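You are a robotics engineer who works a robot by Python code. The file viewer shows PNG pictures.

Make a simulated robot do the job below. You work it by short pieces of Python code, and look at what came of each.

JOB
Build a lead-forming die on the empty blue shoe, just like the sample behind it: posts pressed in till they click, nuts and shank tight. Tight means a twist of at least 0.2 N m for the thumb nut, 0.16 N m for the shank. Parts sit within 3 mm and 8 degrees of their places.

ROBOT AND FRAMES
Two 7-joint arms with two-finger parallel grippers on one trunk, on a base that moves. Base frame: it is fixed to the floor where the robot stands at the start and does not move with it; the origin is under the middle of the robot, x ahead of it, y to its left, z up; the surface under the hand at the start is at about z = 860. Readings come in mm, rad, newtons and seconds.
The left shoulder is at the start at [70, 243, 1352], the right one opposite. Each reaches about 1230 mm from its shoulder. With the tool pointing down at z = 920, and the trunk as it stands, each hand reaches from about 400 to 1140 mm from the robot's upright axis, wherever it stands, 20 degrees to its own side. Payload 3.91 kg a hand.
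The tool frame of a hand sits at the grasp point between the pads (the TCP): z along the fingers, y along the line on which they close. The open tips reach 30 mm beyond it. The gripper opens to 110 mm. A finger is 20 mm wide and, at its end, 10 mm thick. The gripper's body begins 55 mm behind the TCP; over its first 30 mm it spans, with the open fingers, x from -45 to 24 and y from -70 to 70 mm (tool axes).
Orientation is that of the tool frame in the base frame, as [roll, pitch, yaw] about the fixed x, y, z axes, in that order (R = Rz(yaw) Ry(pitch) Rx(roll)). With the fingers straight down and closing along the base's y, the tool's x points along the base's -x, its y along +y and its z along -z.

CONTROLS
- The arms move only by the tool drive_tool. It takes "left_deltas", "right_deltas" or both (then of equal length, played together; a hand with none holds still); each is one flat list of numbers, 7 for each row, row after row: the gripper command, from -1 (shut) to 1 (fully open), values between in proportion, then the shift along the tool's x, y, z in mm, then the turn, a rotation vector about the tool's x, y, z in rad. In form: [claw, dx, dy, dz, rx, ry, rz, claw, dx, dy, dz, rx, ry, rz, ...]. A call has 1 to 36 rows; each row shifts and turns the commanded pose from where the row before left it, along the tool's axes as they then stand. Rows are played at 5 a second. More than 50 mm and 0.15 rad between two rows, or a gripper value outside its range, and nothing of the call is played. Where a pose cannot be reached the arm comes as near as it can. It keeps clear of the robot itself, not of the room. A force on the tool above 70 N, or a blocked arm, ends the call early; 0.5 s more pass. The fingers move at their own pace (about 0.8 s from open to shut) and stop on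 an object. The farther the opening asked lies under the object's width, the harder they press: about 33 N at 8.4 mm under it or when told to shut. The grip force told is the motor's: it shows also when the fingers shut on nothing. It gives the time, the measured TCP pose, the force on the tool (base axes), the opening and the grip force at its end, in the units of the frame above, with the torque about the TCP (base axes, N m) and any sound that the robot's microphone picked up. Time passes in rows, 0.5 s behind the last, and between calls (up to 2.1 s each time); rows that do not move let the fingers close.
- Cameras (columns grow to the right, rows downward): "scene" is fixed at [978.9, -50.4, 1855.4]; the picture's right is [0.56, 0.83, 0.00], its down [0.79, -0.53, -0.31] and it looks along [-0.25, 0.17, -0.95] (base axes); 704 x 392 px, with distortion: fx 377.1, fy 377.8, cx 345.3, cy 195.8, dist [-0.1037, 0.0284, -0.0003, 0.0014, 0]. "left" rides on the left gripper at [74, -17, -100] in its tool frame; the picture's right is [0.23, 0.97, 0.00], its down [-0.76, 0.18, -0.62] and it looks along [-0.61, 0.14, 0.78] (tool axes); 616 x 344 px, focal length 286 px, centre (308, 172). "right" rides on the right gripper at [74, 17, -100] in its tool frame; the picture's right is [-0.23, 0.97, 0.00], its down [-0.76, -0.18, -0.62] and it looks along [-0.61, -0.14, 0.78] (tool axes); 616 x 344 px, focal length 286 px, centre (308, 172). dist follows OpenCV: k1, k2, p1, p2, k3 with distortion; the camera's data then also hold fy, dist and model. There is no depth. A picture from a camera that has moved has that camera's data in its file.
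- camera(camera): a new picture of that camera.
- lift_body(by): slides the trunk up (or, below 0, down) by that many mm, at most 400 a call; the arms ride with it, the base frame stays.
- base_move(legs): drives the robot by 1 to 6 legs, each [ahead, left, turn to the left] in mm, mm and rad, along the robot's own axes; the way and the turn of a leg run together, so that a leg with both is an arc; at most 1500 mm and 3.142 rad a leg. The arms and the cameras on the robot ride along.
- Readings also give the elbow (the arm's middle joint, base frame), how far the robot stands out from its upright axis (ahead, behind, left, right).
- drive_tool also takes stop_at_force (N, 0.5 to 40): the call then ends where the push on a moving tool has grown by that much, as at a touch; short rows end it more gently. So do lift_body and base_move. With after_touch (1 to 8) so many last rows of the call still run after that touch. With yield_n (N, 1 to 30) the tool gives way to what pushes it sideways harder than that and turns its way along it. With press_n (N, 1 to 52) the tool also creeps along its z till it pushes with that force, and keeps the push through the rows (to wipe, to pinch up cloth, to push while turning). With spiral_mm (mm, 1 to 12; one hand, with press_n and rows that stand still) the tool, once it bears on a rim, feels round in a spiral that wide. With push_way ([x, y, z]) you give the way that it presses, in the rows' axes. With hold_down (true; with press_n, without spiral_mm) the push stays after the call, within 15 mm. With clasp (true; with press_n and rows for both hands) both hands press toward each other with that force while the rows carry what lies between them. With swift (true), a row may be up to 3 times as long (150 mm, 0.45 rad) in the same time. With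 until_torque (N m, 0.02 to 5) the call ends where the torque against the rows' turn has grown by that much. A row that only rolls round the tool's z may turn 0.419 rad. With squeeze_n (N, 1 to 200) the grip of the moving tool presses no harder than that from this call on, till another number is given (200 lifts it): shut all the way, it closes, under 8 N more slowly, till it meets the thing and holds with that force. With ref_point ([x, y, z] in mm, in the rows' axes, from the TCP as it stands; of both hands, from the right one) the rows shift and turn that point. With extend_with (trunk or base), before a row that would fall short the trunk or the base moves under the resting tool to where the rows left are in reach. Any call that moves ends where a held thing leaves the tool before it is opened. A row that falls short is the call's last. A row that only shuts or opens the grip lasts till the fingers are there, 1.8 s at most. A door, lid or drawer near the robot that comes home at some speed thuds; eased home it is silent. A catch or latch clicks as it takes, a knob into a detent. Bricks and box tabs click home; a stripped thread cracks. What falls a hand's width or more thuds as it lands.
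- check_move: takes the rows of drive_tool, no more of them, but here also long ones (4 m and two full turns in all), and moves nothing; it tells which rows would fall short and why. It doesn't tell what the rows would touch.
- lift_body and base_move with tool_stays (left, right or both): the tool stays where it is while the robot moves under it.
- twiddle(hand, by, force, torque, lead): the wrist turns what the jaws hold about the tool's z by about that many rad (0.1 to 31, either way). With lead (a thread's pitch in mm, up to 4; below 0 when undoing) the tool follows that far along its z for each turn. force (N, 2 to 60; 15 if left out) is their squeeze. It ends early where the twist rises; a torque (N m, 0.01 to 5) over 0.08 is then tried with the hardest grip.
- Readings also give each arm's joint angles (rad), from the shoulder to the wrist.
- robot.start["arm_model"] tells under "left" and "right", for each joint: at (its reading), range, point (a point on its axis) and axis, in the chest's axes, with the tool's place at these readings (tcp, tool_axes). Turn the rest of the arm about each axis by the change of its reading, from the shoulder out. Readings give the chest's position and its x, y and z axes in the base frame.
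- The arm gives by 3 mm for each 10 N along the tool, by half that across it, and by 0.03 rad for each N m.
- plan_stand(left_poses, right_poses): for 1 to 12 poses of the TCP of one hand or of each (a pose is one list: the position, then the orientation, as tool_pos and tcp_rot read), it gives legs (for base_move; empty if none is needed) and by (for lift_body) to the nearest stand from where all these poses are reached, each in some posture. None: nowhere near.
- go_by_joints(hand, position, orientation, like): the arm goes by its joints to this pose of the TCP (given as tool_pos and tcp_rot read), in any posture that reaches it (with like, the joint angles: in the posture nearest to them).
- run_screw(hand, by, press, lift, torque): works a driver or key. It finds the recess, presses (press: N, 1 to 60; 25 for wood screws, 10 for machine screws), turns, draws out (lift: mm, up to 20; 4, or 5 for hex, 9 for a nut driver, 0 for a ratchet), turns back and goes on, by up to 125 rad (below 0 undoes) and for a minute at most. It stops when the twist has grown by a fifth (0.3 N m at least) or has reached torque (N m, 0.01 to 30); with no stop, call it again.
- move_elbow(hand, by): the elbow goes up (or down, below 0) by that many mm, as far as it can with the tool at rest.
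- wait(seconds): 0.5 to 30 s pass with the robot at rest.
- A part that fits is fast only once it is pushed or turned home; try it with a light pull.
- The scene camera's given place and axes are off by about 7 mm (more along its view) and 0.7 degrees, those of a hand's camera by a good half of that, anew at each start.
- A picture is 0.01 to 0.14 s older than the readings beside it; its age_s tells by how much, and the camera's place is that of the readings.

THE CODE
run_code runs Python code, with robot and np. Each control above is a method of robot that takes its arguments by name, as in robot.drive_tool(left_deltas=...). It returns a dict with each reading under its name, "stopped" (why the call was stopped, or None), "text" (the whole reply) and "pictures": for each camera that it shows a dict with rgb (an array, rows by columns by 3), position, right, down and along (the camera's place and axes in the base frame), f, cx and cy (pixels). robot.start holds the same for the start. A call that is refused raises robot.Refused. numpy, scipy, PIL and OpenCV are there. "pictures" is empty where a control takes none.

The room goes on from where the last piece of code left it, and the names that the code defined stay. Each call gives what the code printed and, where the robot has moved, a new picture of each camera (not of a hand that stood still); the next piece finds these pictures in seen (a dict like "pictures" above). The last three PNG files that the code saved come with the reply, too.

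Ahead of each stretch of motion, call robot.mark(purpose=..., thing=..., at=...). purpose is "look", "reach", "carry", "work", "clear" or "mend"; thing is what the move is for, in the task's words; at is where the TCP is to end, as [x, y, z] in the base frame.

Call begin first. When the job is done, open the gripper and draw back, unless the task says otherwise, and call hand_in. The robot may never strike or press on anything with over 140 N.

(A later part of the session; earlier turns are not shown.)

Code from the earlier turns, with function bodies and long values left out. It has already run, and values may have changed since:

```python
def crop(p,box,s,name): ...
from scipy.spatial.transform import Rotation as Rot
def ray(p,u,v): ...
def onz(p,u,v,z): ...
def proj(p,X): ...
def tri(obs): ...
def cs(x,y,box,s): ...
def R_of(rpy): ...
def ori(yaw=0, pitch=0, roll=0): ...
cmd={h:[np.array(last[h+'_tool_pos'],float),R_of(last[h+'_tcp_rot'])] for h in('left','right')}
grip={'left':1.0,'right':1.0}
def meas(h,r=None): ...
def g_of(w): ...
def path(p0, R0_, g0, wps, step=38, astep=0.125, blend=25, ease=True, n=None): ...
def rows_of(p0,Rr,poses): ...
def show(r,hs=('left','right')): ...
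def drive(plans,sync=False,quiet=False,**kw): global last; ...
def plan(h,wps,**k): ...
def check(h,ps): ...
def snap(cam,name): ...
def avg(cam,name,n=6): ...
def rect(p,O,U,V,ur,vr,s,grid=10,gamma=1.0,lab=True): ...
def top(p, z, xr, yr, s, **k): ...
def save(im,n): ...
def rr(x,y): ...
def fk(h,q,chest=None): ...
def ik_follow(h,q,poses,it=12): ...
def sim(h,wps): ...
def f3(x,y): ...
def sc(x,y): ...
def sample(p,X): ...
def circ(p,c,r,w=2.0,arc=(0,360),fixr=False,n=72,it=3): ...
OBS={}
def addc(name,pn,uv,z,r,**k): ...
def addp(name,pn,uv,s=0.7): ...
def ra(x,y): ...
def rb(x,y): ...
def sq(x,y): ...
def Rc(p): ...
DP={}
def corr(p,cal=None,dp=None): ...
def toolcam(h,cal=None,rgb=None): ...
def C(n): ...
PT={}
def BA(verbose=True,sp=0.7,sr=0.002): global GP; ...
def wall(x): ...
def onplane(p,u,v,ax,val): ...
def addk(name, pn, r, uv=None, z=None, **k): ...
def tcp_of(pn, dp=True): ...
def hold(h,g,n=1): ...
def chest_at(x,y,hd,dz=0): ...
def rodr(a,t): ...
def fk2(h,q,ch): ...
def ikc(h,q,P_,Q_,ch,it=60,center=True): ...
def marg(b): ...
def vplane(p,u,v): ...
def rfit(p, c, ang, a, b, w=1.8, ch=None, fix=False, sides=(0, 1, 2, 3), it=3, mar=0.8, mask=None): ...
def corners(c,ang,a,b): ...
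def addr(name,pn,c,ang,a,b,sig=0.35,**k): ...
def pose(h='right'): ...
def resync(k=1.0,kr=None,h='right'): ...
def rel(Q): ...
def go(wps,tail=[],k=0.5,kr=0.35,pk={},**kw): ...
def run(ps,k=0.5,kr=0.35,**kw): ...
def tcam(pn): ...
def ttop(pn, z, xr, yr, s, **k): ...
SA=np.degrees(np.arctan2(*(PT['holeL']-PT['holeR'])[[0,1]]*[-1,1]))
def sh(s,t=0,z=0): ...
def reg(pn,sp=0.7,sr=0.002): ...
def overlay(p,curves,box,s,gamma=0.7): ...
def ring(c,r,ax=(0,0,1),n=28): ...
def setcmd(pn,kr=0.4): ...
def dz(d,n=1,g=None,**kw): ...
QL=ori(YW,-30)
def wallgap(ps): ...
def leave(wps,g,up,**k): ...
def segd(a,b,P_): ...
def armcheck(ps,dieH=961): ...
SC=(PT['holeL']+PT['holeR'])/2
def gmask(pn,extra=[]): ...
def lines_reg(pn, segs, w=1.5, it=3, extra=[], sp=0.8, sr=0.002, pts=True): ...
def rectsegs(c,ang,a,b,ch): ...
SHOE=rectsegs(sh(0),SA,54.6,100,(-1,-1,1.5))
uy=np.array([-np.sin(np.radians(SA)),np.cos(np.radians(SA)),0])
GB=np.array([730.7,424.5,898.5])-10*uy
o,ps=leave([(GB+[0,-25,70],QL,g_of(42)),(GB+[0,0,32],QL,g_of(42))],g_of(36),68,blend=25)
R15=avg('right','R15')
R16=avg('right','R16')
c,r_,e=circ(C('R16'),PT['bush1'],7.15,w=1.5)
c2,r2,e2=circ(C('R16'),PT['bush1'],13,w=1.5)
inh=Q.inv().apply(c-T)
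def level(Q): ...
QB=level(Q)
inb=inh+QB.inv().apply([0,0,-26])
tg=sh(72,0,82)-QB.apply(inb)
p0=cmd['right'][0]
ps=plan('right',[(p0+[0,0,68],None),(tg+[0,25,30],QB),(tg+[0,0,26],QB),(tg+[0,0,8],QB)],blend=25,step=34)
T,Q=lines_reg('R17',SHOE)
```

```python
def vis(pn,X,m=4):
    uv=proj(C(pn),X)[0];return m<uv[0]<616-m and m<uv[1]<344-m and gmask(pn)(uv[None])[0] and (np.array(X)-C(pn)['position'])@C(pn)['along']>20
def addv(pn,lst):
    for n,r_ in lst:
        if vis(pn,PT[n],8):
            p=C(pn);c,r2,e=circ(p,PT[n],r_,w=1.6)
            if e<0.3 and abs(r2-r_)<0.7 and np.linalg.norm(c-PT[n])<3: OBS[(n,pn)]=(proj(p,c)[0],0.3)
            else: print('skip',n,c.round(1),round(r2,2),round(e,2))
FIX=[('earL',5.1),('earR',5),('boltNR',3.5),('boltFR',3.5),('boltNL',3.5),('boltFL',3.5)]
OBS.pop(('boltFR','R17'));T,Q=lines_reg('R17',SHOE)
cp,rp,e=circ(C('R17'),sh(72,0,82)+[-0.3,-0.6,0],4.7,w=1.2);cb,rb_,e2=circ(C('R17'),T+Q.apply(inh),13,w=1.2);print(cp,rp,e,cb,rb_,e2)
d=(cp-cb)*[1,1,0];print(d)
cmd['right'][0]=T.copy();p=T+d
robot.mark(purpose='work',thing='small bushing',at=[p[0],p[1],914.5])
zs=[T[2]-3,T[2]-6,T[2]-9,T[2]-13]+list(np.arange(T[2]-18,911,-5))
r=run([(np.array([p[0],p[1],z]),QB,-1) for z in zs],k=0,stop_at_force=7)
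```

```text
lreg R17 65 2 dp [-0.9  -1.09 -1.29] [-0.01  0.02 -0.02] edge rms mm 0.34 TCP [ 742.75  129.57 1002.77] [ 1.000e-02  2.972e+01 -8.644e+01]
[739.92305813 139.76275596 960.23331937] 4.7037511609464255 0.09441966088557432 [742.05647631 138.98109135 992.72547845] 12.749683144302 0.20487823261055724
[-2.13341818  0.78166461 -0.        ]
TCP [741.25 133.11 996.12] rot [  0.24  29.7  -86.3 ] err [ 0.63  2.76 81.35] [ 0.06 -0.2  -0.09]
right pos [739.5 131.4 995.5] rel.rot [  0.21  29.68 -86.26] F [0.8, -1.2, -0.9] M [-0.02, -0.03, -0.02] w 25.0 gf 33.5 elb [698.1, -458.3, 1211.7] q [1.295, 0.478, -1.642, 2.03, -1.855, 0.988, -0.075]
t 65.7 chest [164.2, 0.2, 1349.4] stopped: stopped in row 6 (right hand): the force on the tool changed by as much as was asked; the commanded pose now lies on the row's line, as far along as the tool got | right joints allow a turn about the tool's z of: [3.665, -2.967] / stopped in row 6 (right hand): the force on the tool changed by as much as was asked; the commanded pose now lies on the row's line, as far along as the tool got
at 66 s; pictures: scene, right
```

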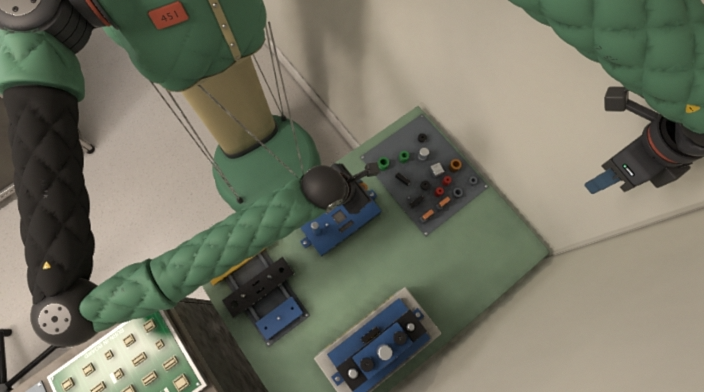

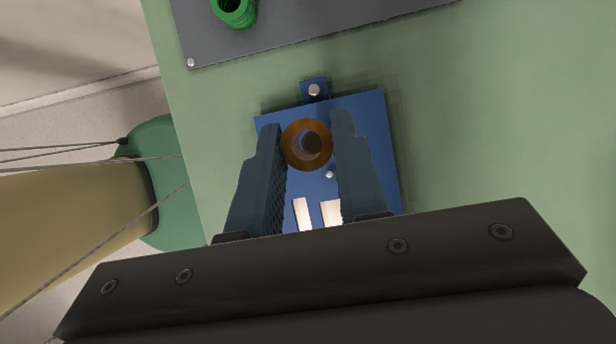

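```python
R18=avg('right','R18');addv('R18',FIX);T,Q=lines_reg('R18',SHOE)
cp,rp,e=circ(C('R18'),sh(72,0,82)+[-0.6,-1,0],4.7,w=1.2,fixr=True);cb,rb_,e2=circ(C('R18'),T+Q.apply(inh),13,w=1.2);print(cp,rp,e,cb,rb_,e2,T+Q.apply(inb))
save(overlay(C('R18'),[ring(cp,4.7),ring(T+Q.apply(inb),7.2),ring(T+Q.apply(inh),7.2)],(270,105,345,185),12),'a.png')
```

```text
lreg R18 68 2 dp [-1.54 -1.94 -1.5 ] [-0.    0.01 -0.03] edge rms mm 0.3 TCP [739.71 131.17 994.61] [  0.22  29.7  -86.34]
[739.73522044 139.89539921 960.23331937] 4.7 0.5329163181430228 [739.0571186  140.58810134 984.56789744] 12.748182464326952 0.18520786357686014 [739.10441456 140.491121   958.56805447]
at 66 s; pictures: a.png
```

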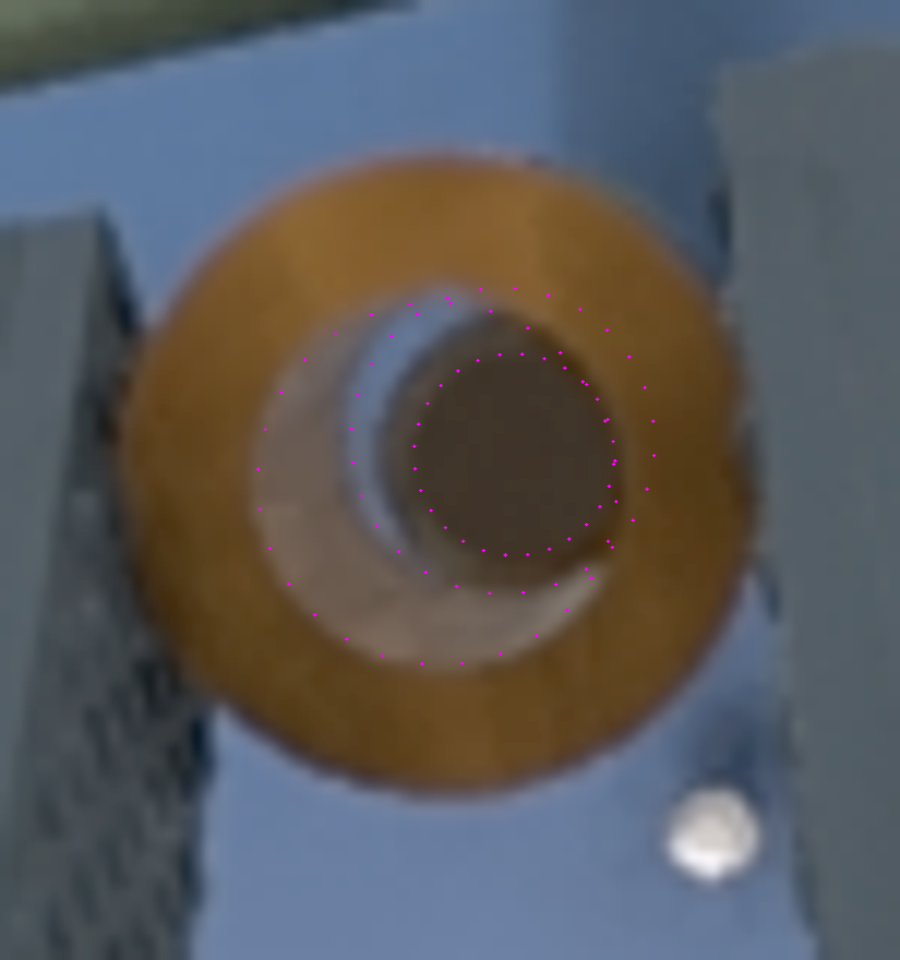

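```python
cmd['right'][0]=T.copy();p=T+[0.8,-0.65,0]
zs=[T[2],T[2]-2.5,T[2]-6,T[2]-10]+list(np.arange(T[2]-15,910,-5))
r=run([(np.array([p[0],p[1],z]),QB,-1) for z in zs],k=0,stop_at_force=8)
```

```text
TCP [740.91 132.9  996.21] rot [  0.22  29.74 -86.31] err [ 0.4   2.38 81.6 ] [ 0.1  -0.18 -0.08]
right pos [739.1 131.2 995.6] rel.rot [  0.21  29.68 -86.26] F [0.9, -0.8, 1.0] M [0.0, -0.09, 0.02] w 25.0 gf 32.9 elb [696.8, -460.3, 1211.7] q [1.292, 0.478, -1.641, 2.03, -1.857, 0.99, -0.075]
t 67.0 chest [164.1, 0.2, 1349.4] stopped: stopped in row 4 (right hand): the force on the tool changed by as much as was asked; the commanded pose now lies on the row's line, as far along as the tool got | right joints allow a turn about the tool's z of: [3.665, -2.967] / stopped in row 4 (right hand): the force on the tool changed by as much as was asked; the commanded pose now lies on the row's line, as far along as the tool got
at 67 s; pictures: scene
```

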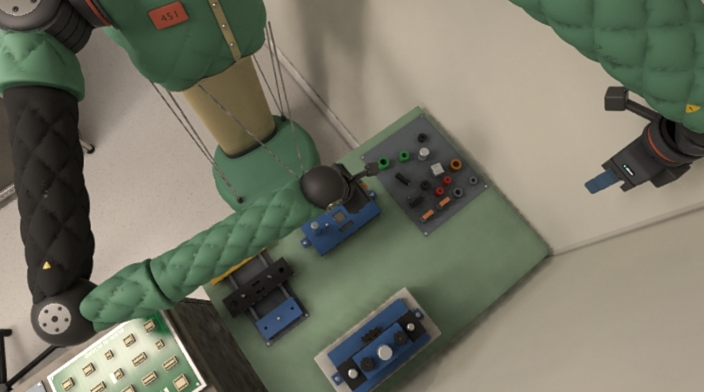

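```python
R19=avg('right','R19');addv('R19',FIX);T,Q=lines_reg('R19',SHOE)
print(T+Q.apply(inb))
a=overlay(C('R19'),[ring(cp,4.7),ring(cp-[0,0,2],6.9),ring(T+Q.apply(inb),7.5)],(280,115,335,175),16,0.6)
save(a,'a.png')
```

```text
lreg R19 68 2 dp [-1.61 -1.85 -1.43] [-0.01  0.01  0.02] edge rms mm 0.29 TCP [739.3  131.05 994.78] [  0.21  29.74 -86.3 ]
[738.6673455  140.40046415 958.74452064]
at 67 s; pictures: a.png
```

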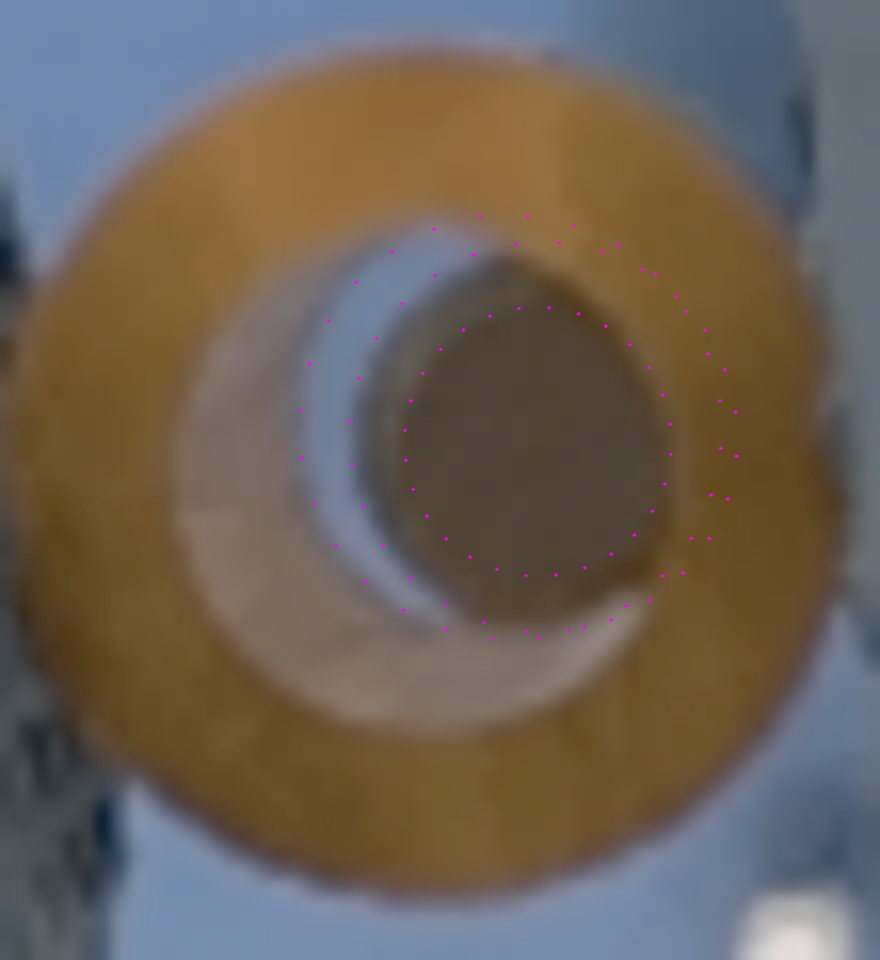

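```python
def pway(): return [float(v) for v in cmd['right'][1].inv().apply([0,0,-1])]
r=run(hold('right',-1,3),k=1,press_n=8,spiral_mm=3,push_way=pway())
R20=avg('right','R20');crop(R20,(150,0,470,230),3,'a.png')
```

```text
TCP [741.01 132.46 914.91] rot [ -1.09  29.18 -87.03] err [  0.1   -0.44 -81.3 ] [-0.63  1.1  -0.08]
right pos [741.8 132.2 916.2] rel.rot [ -1.01  29.28 -86.78] F [-0.7, -0.8, 0.7] M [0.03, 0.0, 0.01] w 25.0 gf 32.5 elb [685.9, -452.6, 1167.6] q [1.203, 0.464, -1.682, 1.95, -1.915, 0.939, -0.129]
t 75.3 chest [164.0, 0.1, 1349.5] stopped: None | right joints allow a turn about the tool's z of: [3.84, -2.967] / the right tool went since the first touch: [1.5, -0.5, -80.1]
at 75 s; pictures: scene, right, a.png
```

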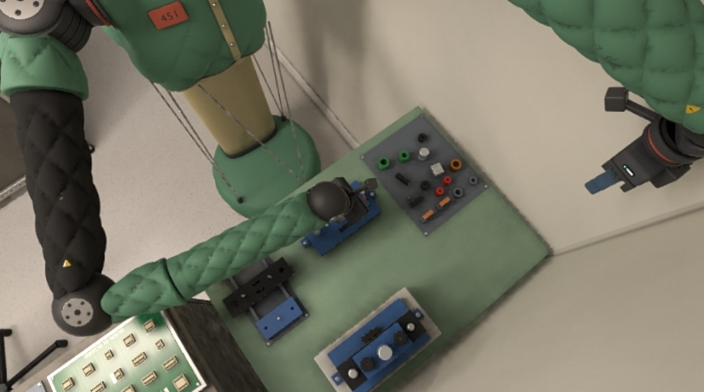

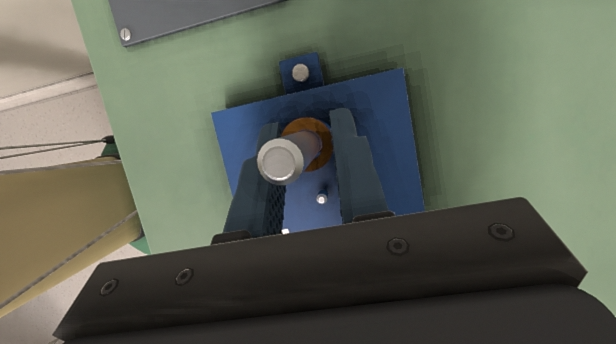

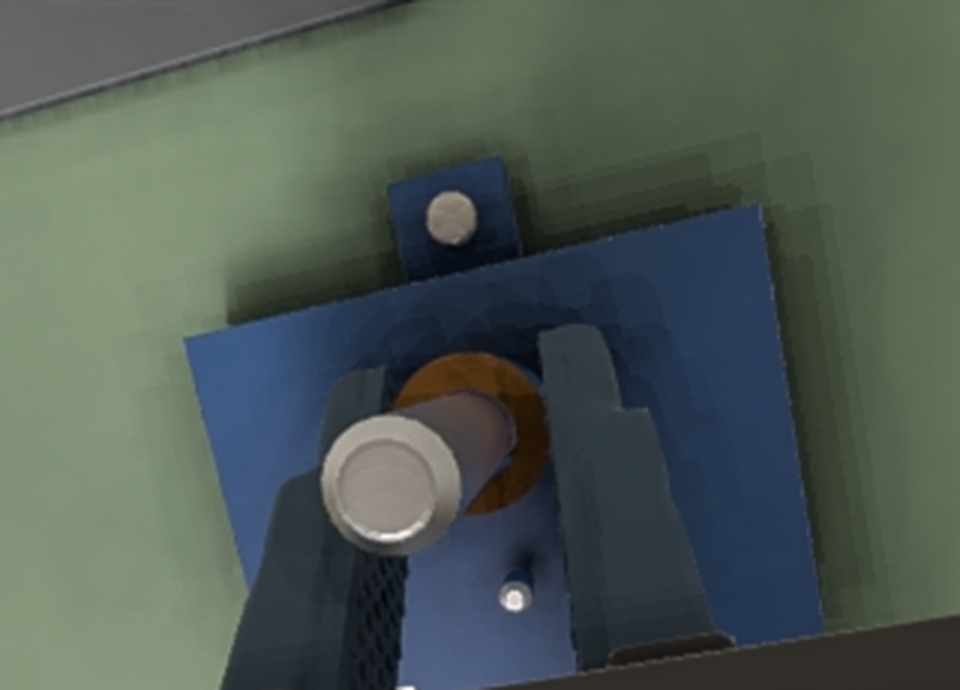

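```python
addv('R20',FIX);T,Q=lines_reg('R20',SHOE,sp=1.2);print('bushing bottom',T+Q.apply(inb),'shoe',SC[2])
print('post top',circ(C('R20'),sh(72,0,82),4.7,w=1.2))
gap=(T+Q.apply(inb))[2]-SC[2]
cmd['right']=[T.copy(),Q]
GB2=np.array([798.2,420.5,898.5])-10*uy
p=T-[0,0,np.clip(gap,0,2)]
o=[(p,Q,-1),(p,Q,g_of(42))]
ps=path(p,Q,g_of(42),[(p+[0,0,96],QL),(GB2+[-10,-45,80],QL,g_of(44)),(GB2+[0,0,32],QL,g_of(44))],blend=18)
print('wall gap',wallgap(ps));check('right',o+ps);armcheck(ps)
robot.mark(purpose='clear',thing='small bushing',at=list(p+[0,0,96]))
run(o,k=0,kr=0)
robot.mark(purpose='reach',thing='large bushing',at=list(GB2))
r=run(ps,k=0.5)
R21=avg('right','R21');addv('R21',FIX+[('bush2',9.2)]);T,Q=reg('R21',sp=1)
```

```text
skip boltNR [630.7 222.9 863.3] 3.12 0.3
lreg R20 70 1 dp [ 0.78 -1.19 -0.72] [ 0.   -0.01  0.04] edge rms mm 0.24 TCP [741.79 131.26 914.19] [ -1.07  29.18 -86.98]
bushing bottom [740.48481585 140.22311909 878.06757744] shoe 878.2333193666451
post top (array([739.6323905 , 140.67851574, 960.23331937]), np.float64(5.319042056620654), 0.2619277202453314)
wall gap 48.97605866056887
15 rows: every row is in reach
axis gap to cabinet/die [152. 139.] end elbow [ 724. -177. 1161.] q [ 1.22 -0.06 -1.64  1.39 -1.82  0.95 -0.2 ]
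TCP [739.87 131.53 914.98] rot [ -0.97  29.13 -86.83] err [-1.91  0.26  0.8 ] [-0.04 -0.09  0.1 ]
right pos [741.4 132.4 914.9] rel.rot [ -1.12  29.11 -86.95] F [0.5, 0.5, -1.2] M [0.0, 0.03, 0.01] w 42.1 gf 0.0 elb [685.9, -452.6, 1167.6] q [1.201, 0.464, -1.682, 1.951, -1.916, 0.939, -0.127]
t 76.0 chest [164.2, 0.2, 1349.4] stopped: None | right joints allow a turn about the tool's z of: [3.84, -2.967]
TCP [795.63 411.12 929.38] rot [ 5.000e-02  2.964e+01 -8.591e+01] err [-3.23  0.59 -1.12] [-0.36 -0.07  0.29]
right pos [796.  411.5 929.2] rel.rot [  0.15  29.68 -85.92] F [-0.5, 0.2, 0.4] M [-0.02, -0.03, 0.02] w 44.3 gf 0.1 elb [723.3, -181.0, 1162.4] q [1.22, -0.052, -1.637, 1.431, -1.845, 0.963, -0.159]
t 79.7 chest [164.7, 2.9, 1348.1] stopped: None | right joints allow a turn about the tool's z of: [3.491, -2.793]
reg R21 3 dp [ 0.    0.58 -0.24] [-0.02  0.07 -0.03] rms 0.15 TCP [795.64 411.69 929.14] [-3.000e-02  2.963e+01 -8.598e+01]
at 80 s; pictures: scene, right
```

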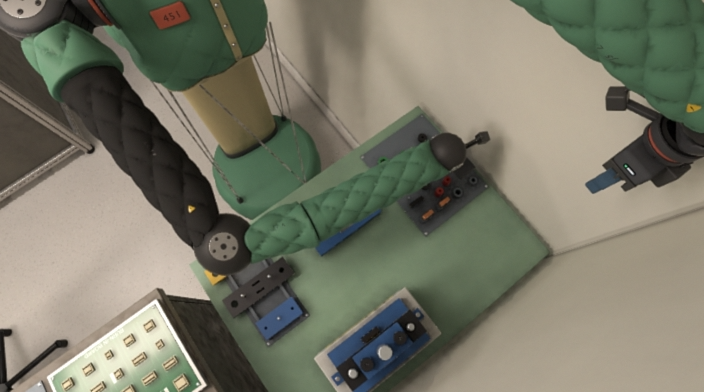

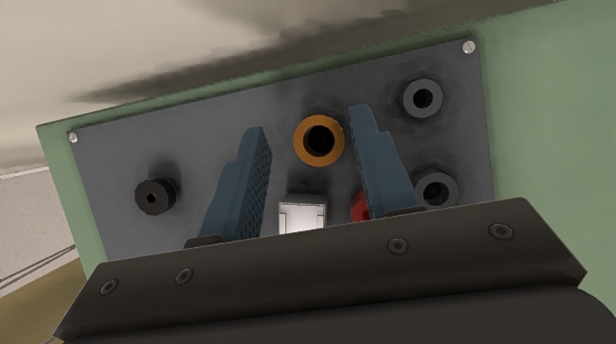

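```python
for pn,c0 in(('R12',np.array([861.1,436.7,959.3])),('R20',np.array([739.7,140.6,960.2]))):
    p=C(pn);print(pn,p['position'].round(1),circ(p,c0,5.1,w=0.8),circ(p,c0-[0,0,2],7,w=0.8))
a=overlay(C('R12'),[ring([861.1,436.7,959.3],5),ring([861.1,436.7,957.3],7)],(270,140,330,200),12)
b=overlay(C('R20'),[ring([739.7,140.6,960.2],5),ring([739.7,140.6,958.2],7)],(250,130,310,190),12)
save(np.hstack([a,b]),'a.png')
addp('smpL','R1',rr(690,470));addp('smpR','R1',rr(1186,374));addp('smpR','L5',(170-1007/7-.5,130-213/7-.5)) if False else None
addp('smpL','L5',(170-1007/7-.5,130-213/7-.5));addp('smpNL','L5',(170-683/7-.5,130-599/7-.5));addp('smpNL','R1',rr(562,846));addp('smpNL','S1',cs(797,185,(300,275),8),0.8)
print(tri([(C(k[1]),*OBS[k][0]) for k in OBS if k[0]=='smpL']),tri([(C(k[1]),*OBS[k][0]) for k in OBS if k[0]=='smpR']),tri([(C(k[1]),*OBS[k][0]) for k in OBS if k[0]=='smpNL']))
```

```text
R12 [ 878.3  451.4 1062.2] (array([860.96882084, 436.10930114, 959.3       ]), np.float64(5.005161822740581), 0.04807449483933604) (array([860.95583748, 436.1965047 , 957.3       ]), np.float64(7.068224177232139), 0.08167008152256158)
R20 [ 760.8  150.1 1039.6] (array([739.99845239, 141.33615685, 960.2       ]), np.float64(5.806496397183566), 0.1720073320326847) (array([740.44276801, 140.42889844, 958.2       ]), np.float64(6.989444524434521), 0.04501350011283056)
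(array([1057.14879665,   42.46242087, 1068.71563832]), [array([ 0.1, -0.4]), array([ 0.6, -2.1]), array([-1.9,  0.6])]) (array([1067.86153634, -101.52846525, 1070.86600833]), [array([ 0.2, -0.1]), array([-0.6,  0.1])]) (array([1001.68293267,   67.13557469,  986.8395146 ]), [array([-1. ,  1.1]), array([ 1.6, -2.6]), array([-0.2, -0.2])])
at 80 s; pictures: a.png
```

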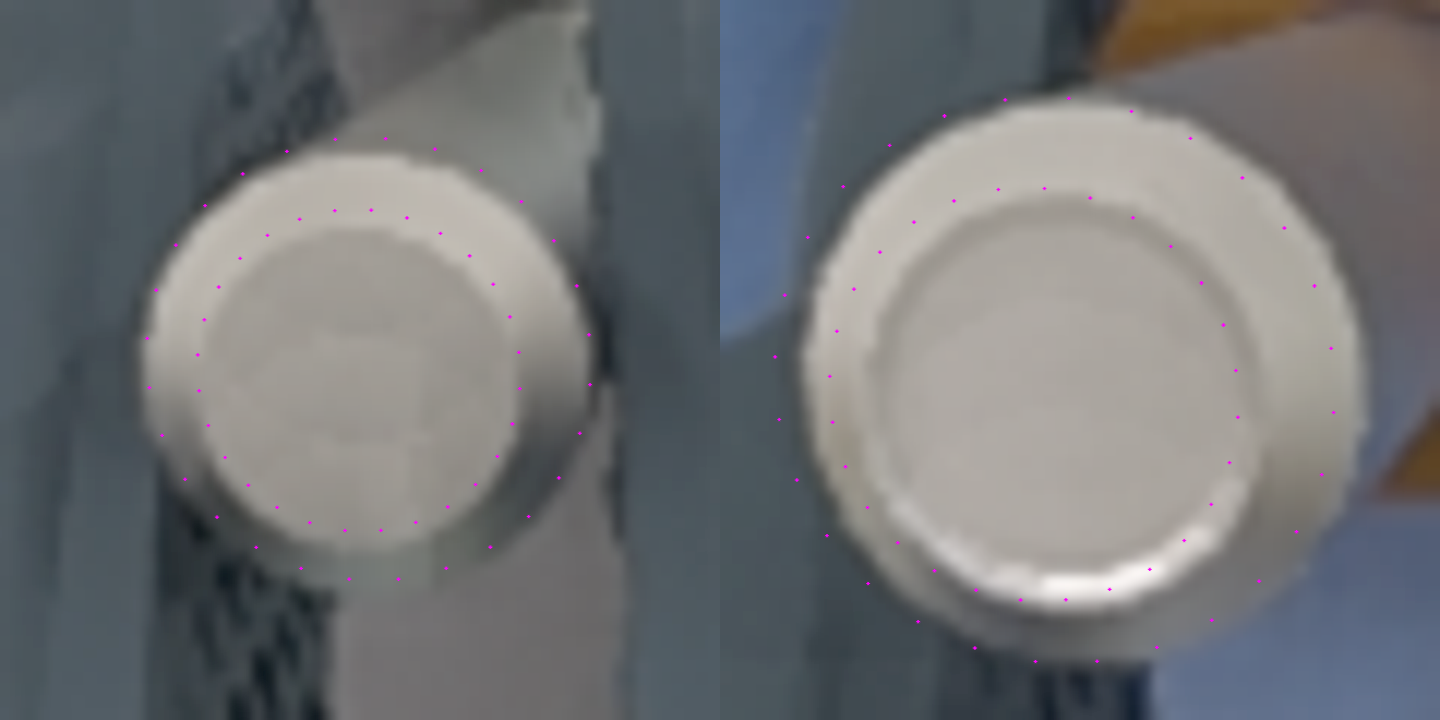

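```python
for k in [k for k in OBS if k[0].startswith('smp')]: OBS.pop(k)
cmd['right'][0]=0.2*cmd['right'][0]+0.8*tcp_of('R21')[0]
r=go([(GB2,QL,g_of(42))],tail=[-1],pk=dict(step=20),k=0.5)
R22=avg('right','R22');addv('R22',FIX+[('nut1',3.1)])
T,Q=reg('R22',sp=1)
c,r_,e=circ(C('R22'),PT['bush2'],9.2,w=1.5);c2,r2,e2=circ(C('R22'),PT['bush2'],15,w=1.5);print(c,r_,e,c2,r2,e2)
inh=Q.inv().apply(c-T);print('top centre in tool',inh)
crop(R22,(150,0,470,230),3,'a.png')
```

```text
TCP [798.96 410.23 901.41] rot [ 8.000e-02  2.988e+01 -8.588e+01] err [ 0.1  -0.29  2.91] [-0.12 -0.08  0.3 ]
right pos [800.3 409.3 900.1] rel.rot [  0.09  30.02 -85.81] F [2.2, 0.4, 0.3] M [0.0, -0.01, 0.01] w 27.2 gf 33.1 elb [718.6, -176.1, 1144.1] q [1.19, -0.054, -1.651, 1.395, -1.852, 0.935, -0.192]
t 81.5 chest [164.6, 2.7, 1348.1] stopped: None | right joints allow a turn about the tool's z of: [3.491, -2.793]
reg R22 3 dp [ 0.76 -0.28 -0.82] [-0.01 -0.04 -0.02] rms 0.07 TCP [799.72 409.95 900.59] [  0.12  29.87 -85.88]
[798.80444753 420.70760205 888.54962048] 9.178292333266892 0.24547742365938172 [798.86729195 420.83914793 888.54962048] 15.051874851895976 0.29308752770014596
top centre in tool [ 3.36554416 -0.17788446 15.81971034]
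at 82 s; pictures: scene, right, a.png
```

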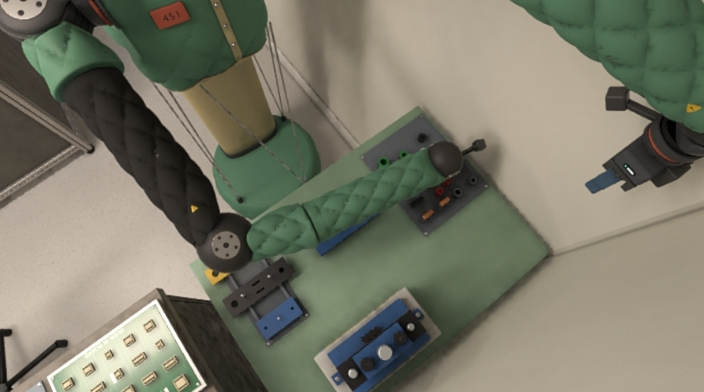

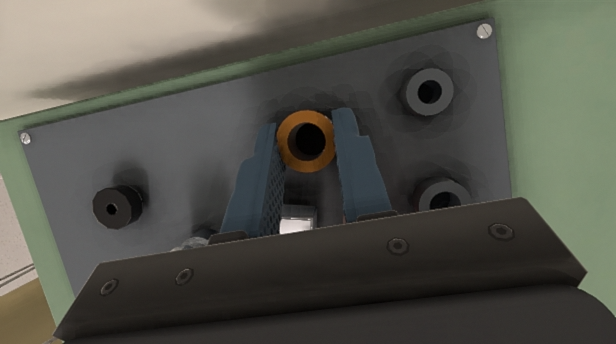

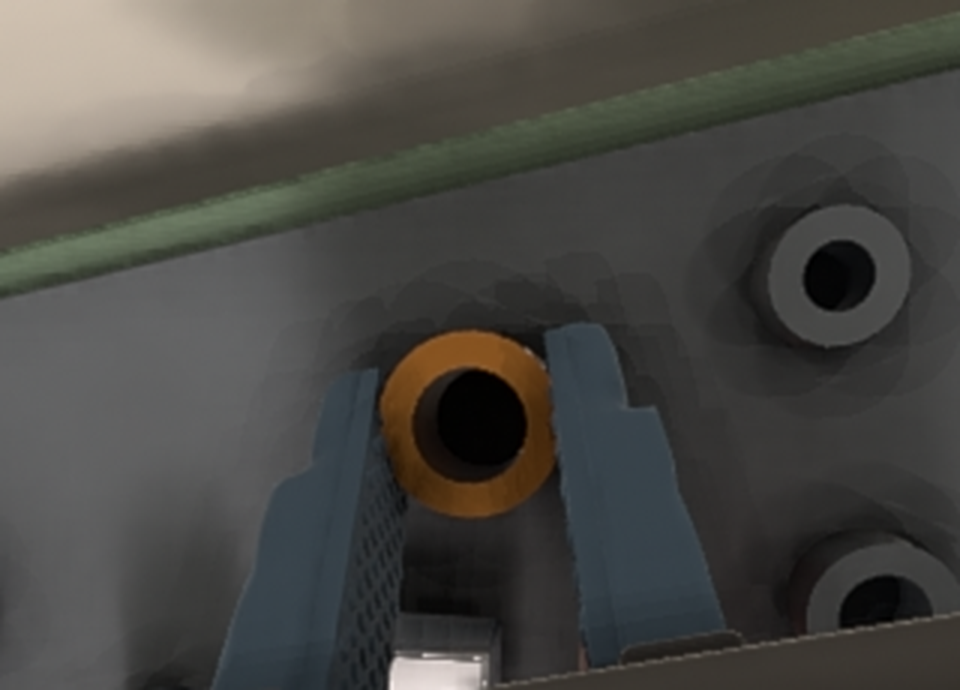

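```python
QB=level(Q);inb=inh+QB.inv().apply([0,0,-26])
tg=sh(-72,0,82)-QB.apply(inb);print(tg)
p0=cmd['right'][0]
ps=plan('right',[(p0+[0,0,70],None),([762,210,1026],QB),(tg+[0,0,28],QB),(tg+[0,0,10],QB)],blend=25,step=36)
check('right',ps);armcheck(ps)
robot.mark(purpose='carry',thing='large bushing',at=list(tg+[0,0,-82]))
r=run(ps,k=0.5)
R23=avg('right','R23');addv('R23',FIX)
T,Q=lines_reg('R23',SHOE,sp=1.2);print('bore',T+Q.apply(inb),'post',sh(-72,0,82))
cp,rp,e=circ(C('R23'),sh(-72,0,82),6.8,w=1.5);cb,rb_,e2=circ(C('R23'),T+Q.apply(inh),15,w=1.2);print(cp,rp,e,cb,rb_,e2)
save(overlay(C('R23'),[ring(cp,6.8),ring(T+Q.apply(inb),9.4)],(270,100,345,180),12),'a.png')
```

```text
[751.06203034 -13.48804598 998.27599318]
16 rows: every row is in reach
axis gap to cabinet/die [191. 148.] end elbow [ 618. -589. 1225.] q [ 1.27  0.76 -1.59  2.11 -1.71  0.99 -0.34]
TCP [ 753.25  -12.37 1009.45] rot [  0.13  30.07 -85.77] err [2.19 1.12 1.18] [ 0.21 -0.1   0.11]
right pos [ 753.   -13.2 1008.2] rel.rot [ 3.000e-02  3.002e+01 -8.581e+01] F [0.1, 1.1, -0.5] M [-0.02, -0.02, 0.02] w 27.2 gf 33.2 elb [617.6, -587.3, 1228.4] q [1.274, 0.759, -1.59, 2.128, -1.728, 0.993, -0.312]
t 85.9 chest [164.5, -0.5, 1350.4] stopped: None | right joints allow a turn about the tool's z of: [3.316, -2.618]
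lreg R23 89 1 dp [-0.47  0.24 -2.9 ] [-0.01  0.01 -0.04] edge rms mm 0.36 TCP [ 752.78  -12.12 1006.55] [  0.12  30.06 -85.82]
bore [751.89144429  -1.23435048 968.54578962] post [750.12050111  -2.73122044 960.23331937]
[ 7.49748980e+02 -7.59798521e-01  9.60233319e+02] 6.599306819063251 0.11342498037882771 [751.90686285  -1.25609474 994.54559577] 14.716763363449198 0.3040217712593063
at 86 s; pictures: scene, right, a.png
```

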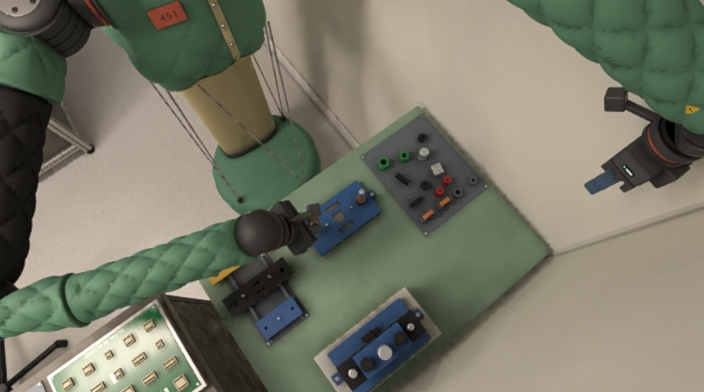

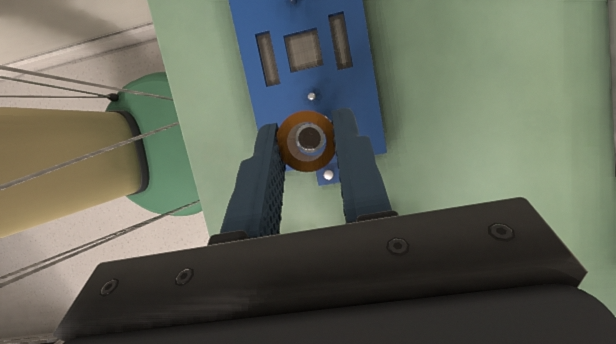

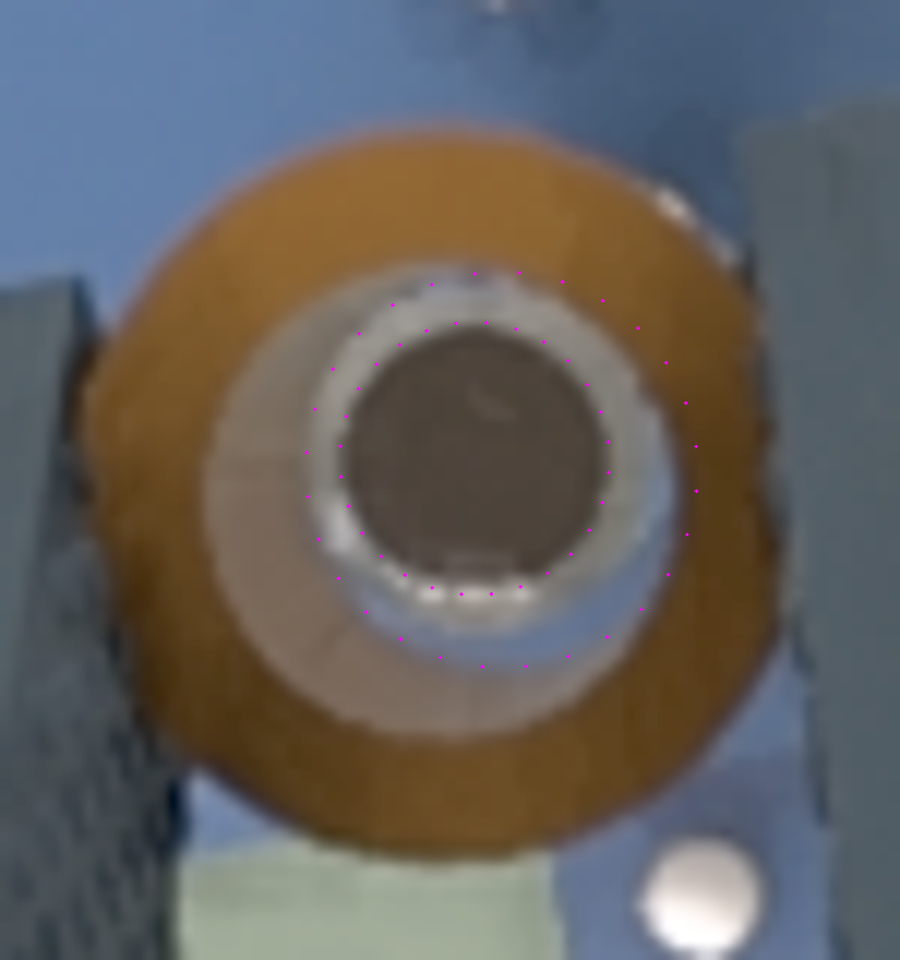

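```python
DP['R23']=np.zeros(6)
addr('pkA','R23',sh(0),SA,14.5,15.5,ch=(0,0,1));addr('pkF','R23',sh(0,32),SA,6.5,22.5,ch=(0,0,1));addr('pkN','R23',sh(0,-32),SA,6.5,22.5,ch=(0,0,1))
addk('earR','R23',5)
T,Q=reg('R23',sp=1.2)
print(rfit(C('R23'),sh(0),SA,54.8,100,mask=gmask('R23'),mar=0.95,w=1.5,ch=(-1,-1,1)))
cp,rp,e=circ(C('R23'),sh(-72,0,82),6.8,w=1.5);cb,rb_,e2=circ(C('R23'),T+Q.apply(inh),15,w=1.2);print(cp,rp,e,cb,rb_,e2,T+Q.apply(inb))
print(circ(C('R23'),PT['pinR'],3,w=1.2),sh(-40))
save(top(C('R23'),SC[2],(680,810),(-50,130),6,grid=5),'a.png')
```

```text
pkA R23 [745.13  71.21 878.23] [ 3.98 14.68 15.54  0.16]
pkF R23 [777.23  73.51 878.23] [ 3.6   6.54 22.5   0.14]
pkN R23 [713.04  68.99 878.23] [ 3.89  6.5  22.57  0.14]
earR R23 [752.65 -40.91 865.89] r 4.5 e 0.15 d [-0.15  1.91  0.  ]
reg R23 13 dp [-0.02 -1.94 -1.01] [-0.04  0.01 -0.02] rms 0.15 TCP [ 753.23  -14.3  1008.44] [  0.12  30.04 -85.79]
(array([745.7765793 ,  66.89822808, 878.23331937]), np.float64(3.8596424581141116), np.float64(55.140806636535196), np.float64(100.08877959084614), 0.266622690567006)
[749.97585909  -3.01970602 960.23331937] 6.672142667192486 0.11386219925554675 [752.34916877  -3.43815337 996.43187951] 14.71729442819396 0.304407314652495 [752.33288171  -3.42709161 970.43203708]
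(array([747.92143519,  29.22871024, 887.43229679]), np.float64(2.931437367600718), 0.1495124243379667) [748.0108175   29.19916063 878.23331937]
at 86 s; pictures: a.png
```

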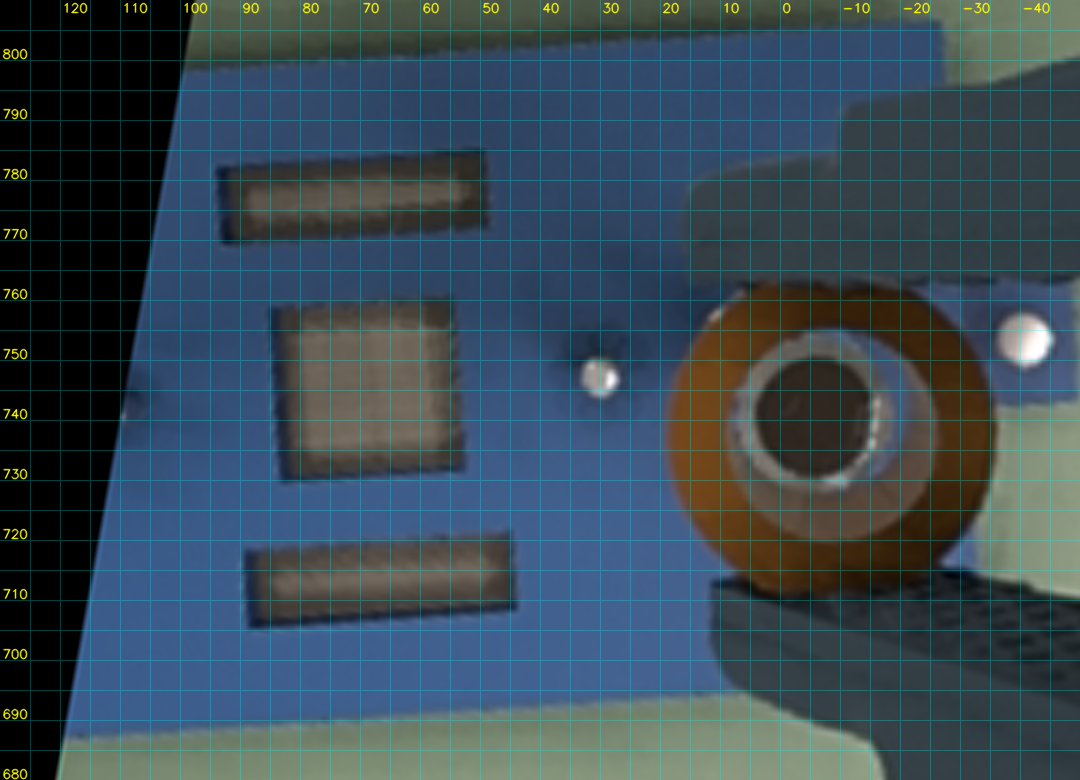

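```python
SHOE=rectsegs(sh(0),SA,55,100,None)
POCK=rectsegs(sh(0),SA,14.5,15.5,(0,0,1))+rectsegs(sh(0,32),SA,6.5,22.5,(0,0,1))+rectsegs(sh(0,-32),SA,6.5,22.5,(0,0,1))
cmd['right'][0]=T.copy()
robot.mark(purpose='work',thing='large bushing',at=list(tg+[0,0,-82]))
r=go([(T+[-1.9,0.35,-8],QB)],pk=dict(n=2),k=0)
R24=avg('right','R24');addv('R24',FIX);T,Q=lines_reg('R24',SHOE+POCK,sp=1.2,w=2)
cp,rp,e=circ(C('R24'),sh(-72,0,82),6.7,w=1.3,fixr=True);print(cp,e,T+Q.apply(inb))
save(overlay(C('R24'),[ring(cp,6.8),ring(T+Q.apply(inb),9.4)],(270,100,345,180),9),'a.png')
```

```text
TCP [750.49 -14.76 999.78] rot [  0.1   29.98 -85.81] err [-0.84 -0.81 -0.66] [ 0.12 -0.08  0.08]
right pos [ 750.9  -13.9 1000.9] rel.rot [-3.000e-02  3.008e+01 -8.581e+01] F [0.0, 0.8, -0.8] M [-0.04, 0.03, -0.01] w 27.2 gf 33.1 elb [620.6, -586.8, 1224.4] q [1.264, 0.759, -1.595, 2.128, -1.744, 0.986, -0.311]
t 86.5 chest [164.3, -0.8, 1350.4] stopped: None | right joints allow a turn about the tool's z of: [3.316, -2.618]
lreg R24 212 1 dp [-0.04  0.83  0.32] [ 0.03  0.06 -0.05] edge rms mm 0.39 TCP [ 750.45  -13.92 1000.11] [ 3.000e-02  3.001e+01 -8.590e+01]
[750.05235326  -2.91422303 960.23331937] 0.1730545534723257 [749.51590009  -3.06909493 962.09220348]
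at 87 s; pictures: scene, right, a.png
```

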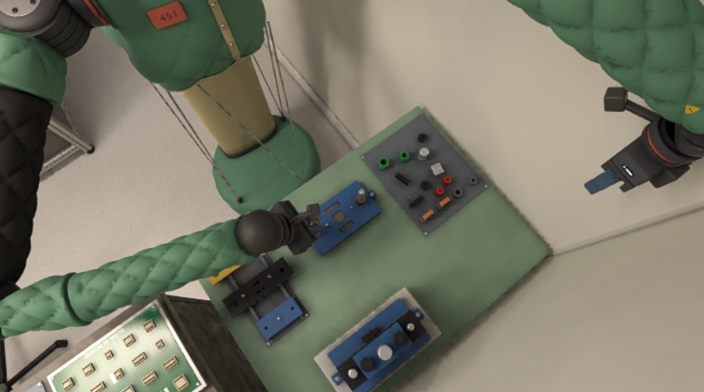

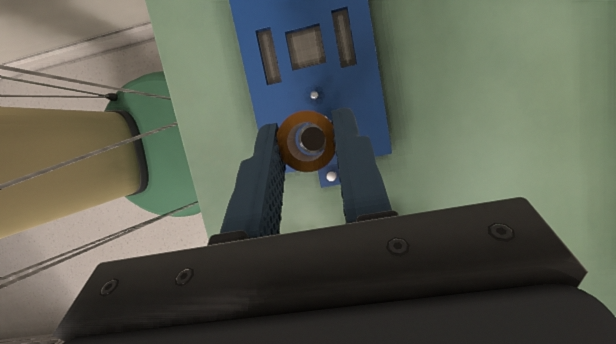

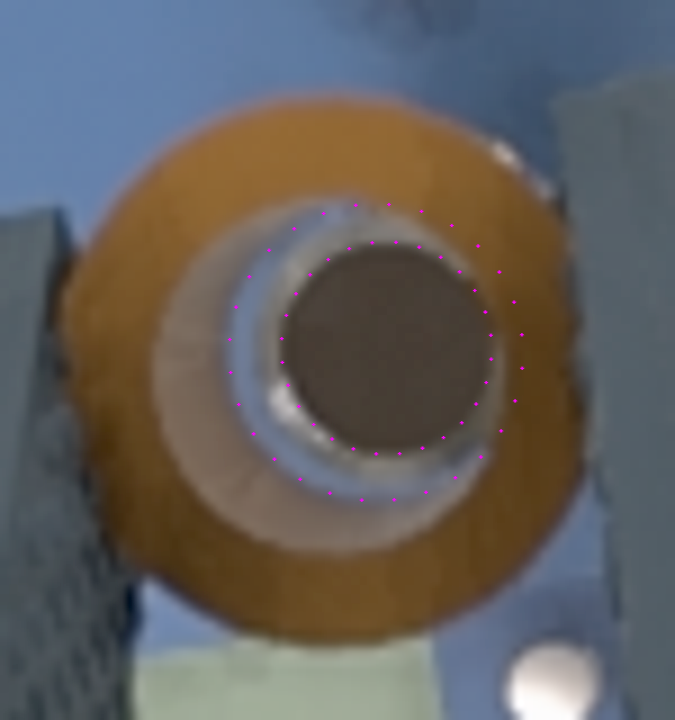

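```python
def slide(p,Q,z0,z1,f=7,first=(2.5,5,8,12),st=5):
    zs=[z0-d for d in first if z0-d>z1];zs+=list(np.arange((zs[-1] if zs else z0)-st,z1,-st))+[z1]
    return run([(np.array([p[0],p[1],z]),Q,grip['right']) for z in zs],k=0,kr=0,stop_at_force=f)
cmd['right'][0]=T.copy()
zs_=SC[2]-QB.apply(inb)[2];print('seat z',zs_)
r=slide(T+[0.35,0.1,0],QB,T[2],zs_-1)
if r['stopped'] and pose()[0][2]>zs_+70:
    r=run(hold('right',-1,3),k=1,press_n=8,spiral_mm=3,push_way=pway())
R25=avg('right','R25');addv('R25',FIX);T,Q=lines_reg('R25',SHOE+POCK,sp=1.2,w=2);print(T+Q.apply(inb))
```

```text
seat z 916.275993178583
TCP [750.91 -13.44 916.57] rot [  0.17  29.98 -85.83] err [0.11 0.38 1.29] [ 0.12 -0.14  0.03]
right pos [751.5 -14.3 916.6] rel.rot [  0.09  30.08 -85.81] F [0.4, 0.4, -1.2] M [-0.01, 0.0, 0.0] w 27.2 gf 33.3 elb [610.2, -581.4, 1185.9] q [1.185, 0.738, -1.66, 2.054, -1.826, 0.904, -0.351]
t 90.7 chest [164.4, -3.0, 1348.3] stopped: None | right joints allow a turn about the tool's z of: [3.491, -2.618]
lreg R25 141 1 dp [-0.12 -0.44 -0.03] [-0.    0.09 -0.06] edge rms mm 0.17 TCP [750.79 -13.89 916.54] [ 6.000e-02  2.998e+01 -8.594e+01]
[749.88425044  -3.05203242 878.52007465]
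at 91 s; pictures: scene, right
```

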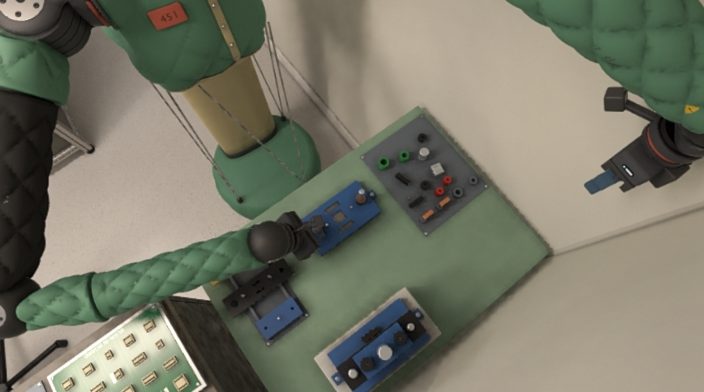

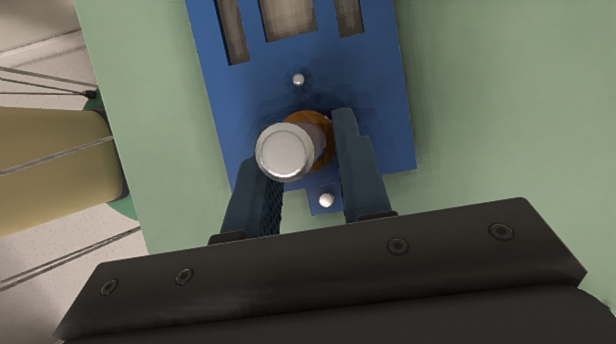

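```python
def fitz(name,pns,c,ang,a,b,zs,**k):
    best=None
    for z in zs:
        os_=[rfit(C(pn),[c[0],c[1],z],ang,a,b,mask=gmask(pn),**k) for pn in pns];cs_=np.array([o[0] for o in os_]);sp=np.linalg.norm(cs_[:,:2].std(0))
        if best is None or sp<best[0]: best=(sp,z,os_)
    print(name,'z',best[1],'spread',round(best[0],2))
    for pn,o in zip(pns,best[2]): print('   ',pn,o[0].round(2),np.round(o[1:],2))
    return best
addk('red1','L3',3.2,w=1.3) if False else None
ims=[top(C(pn),880,(715,850),(235,300),5,grid=10,gamma=0.55) for pn in('L1','L2','R4','R5','R6')]
save(np.hstack(ims),'a.png')
ims=[top(C(pn),885.5,(755,810),(340,400),8,grid=10,gamma=0.9) for pn in('L1','L2','R21')]
save(np.hstack(ims),'b.png')
ims=[top(C(pn),906,(850,895),(235,350),6,grid=10,gamma=0.7) for pn in('L1','L2','R4','R5')]
save(np.vstack([np.hstack(ims[:2]),np.hstack(ims[2:])]),'c.png')
```

```text
at 91 s; pictures: a.png, b.png, c.png
```

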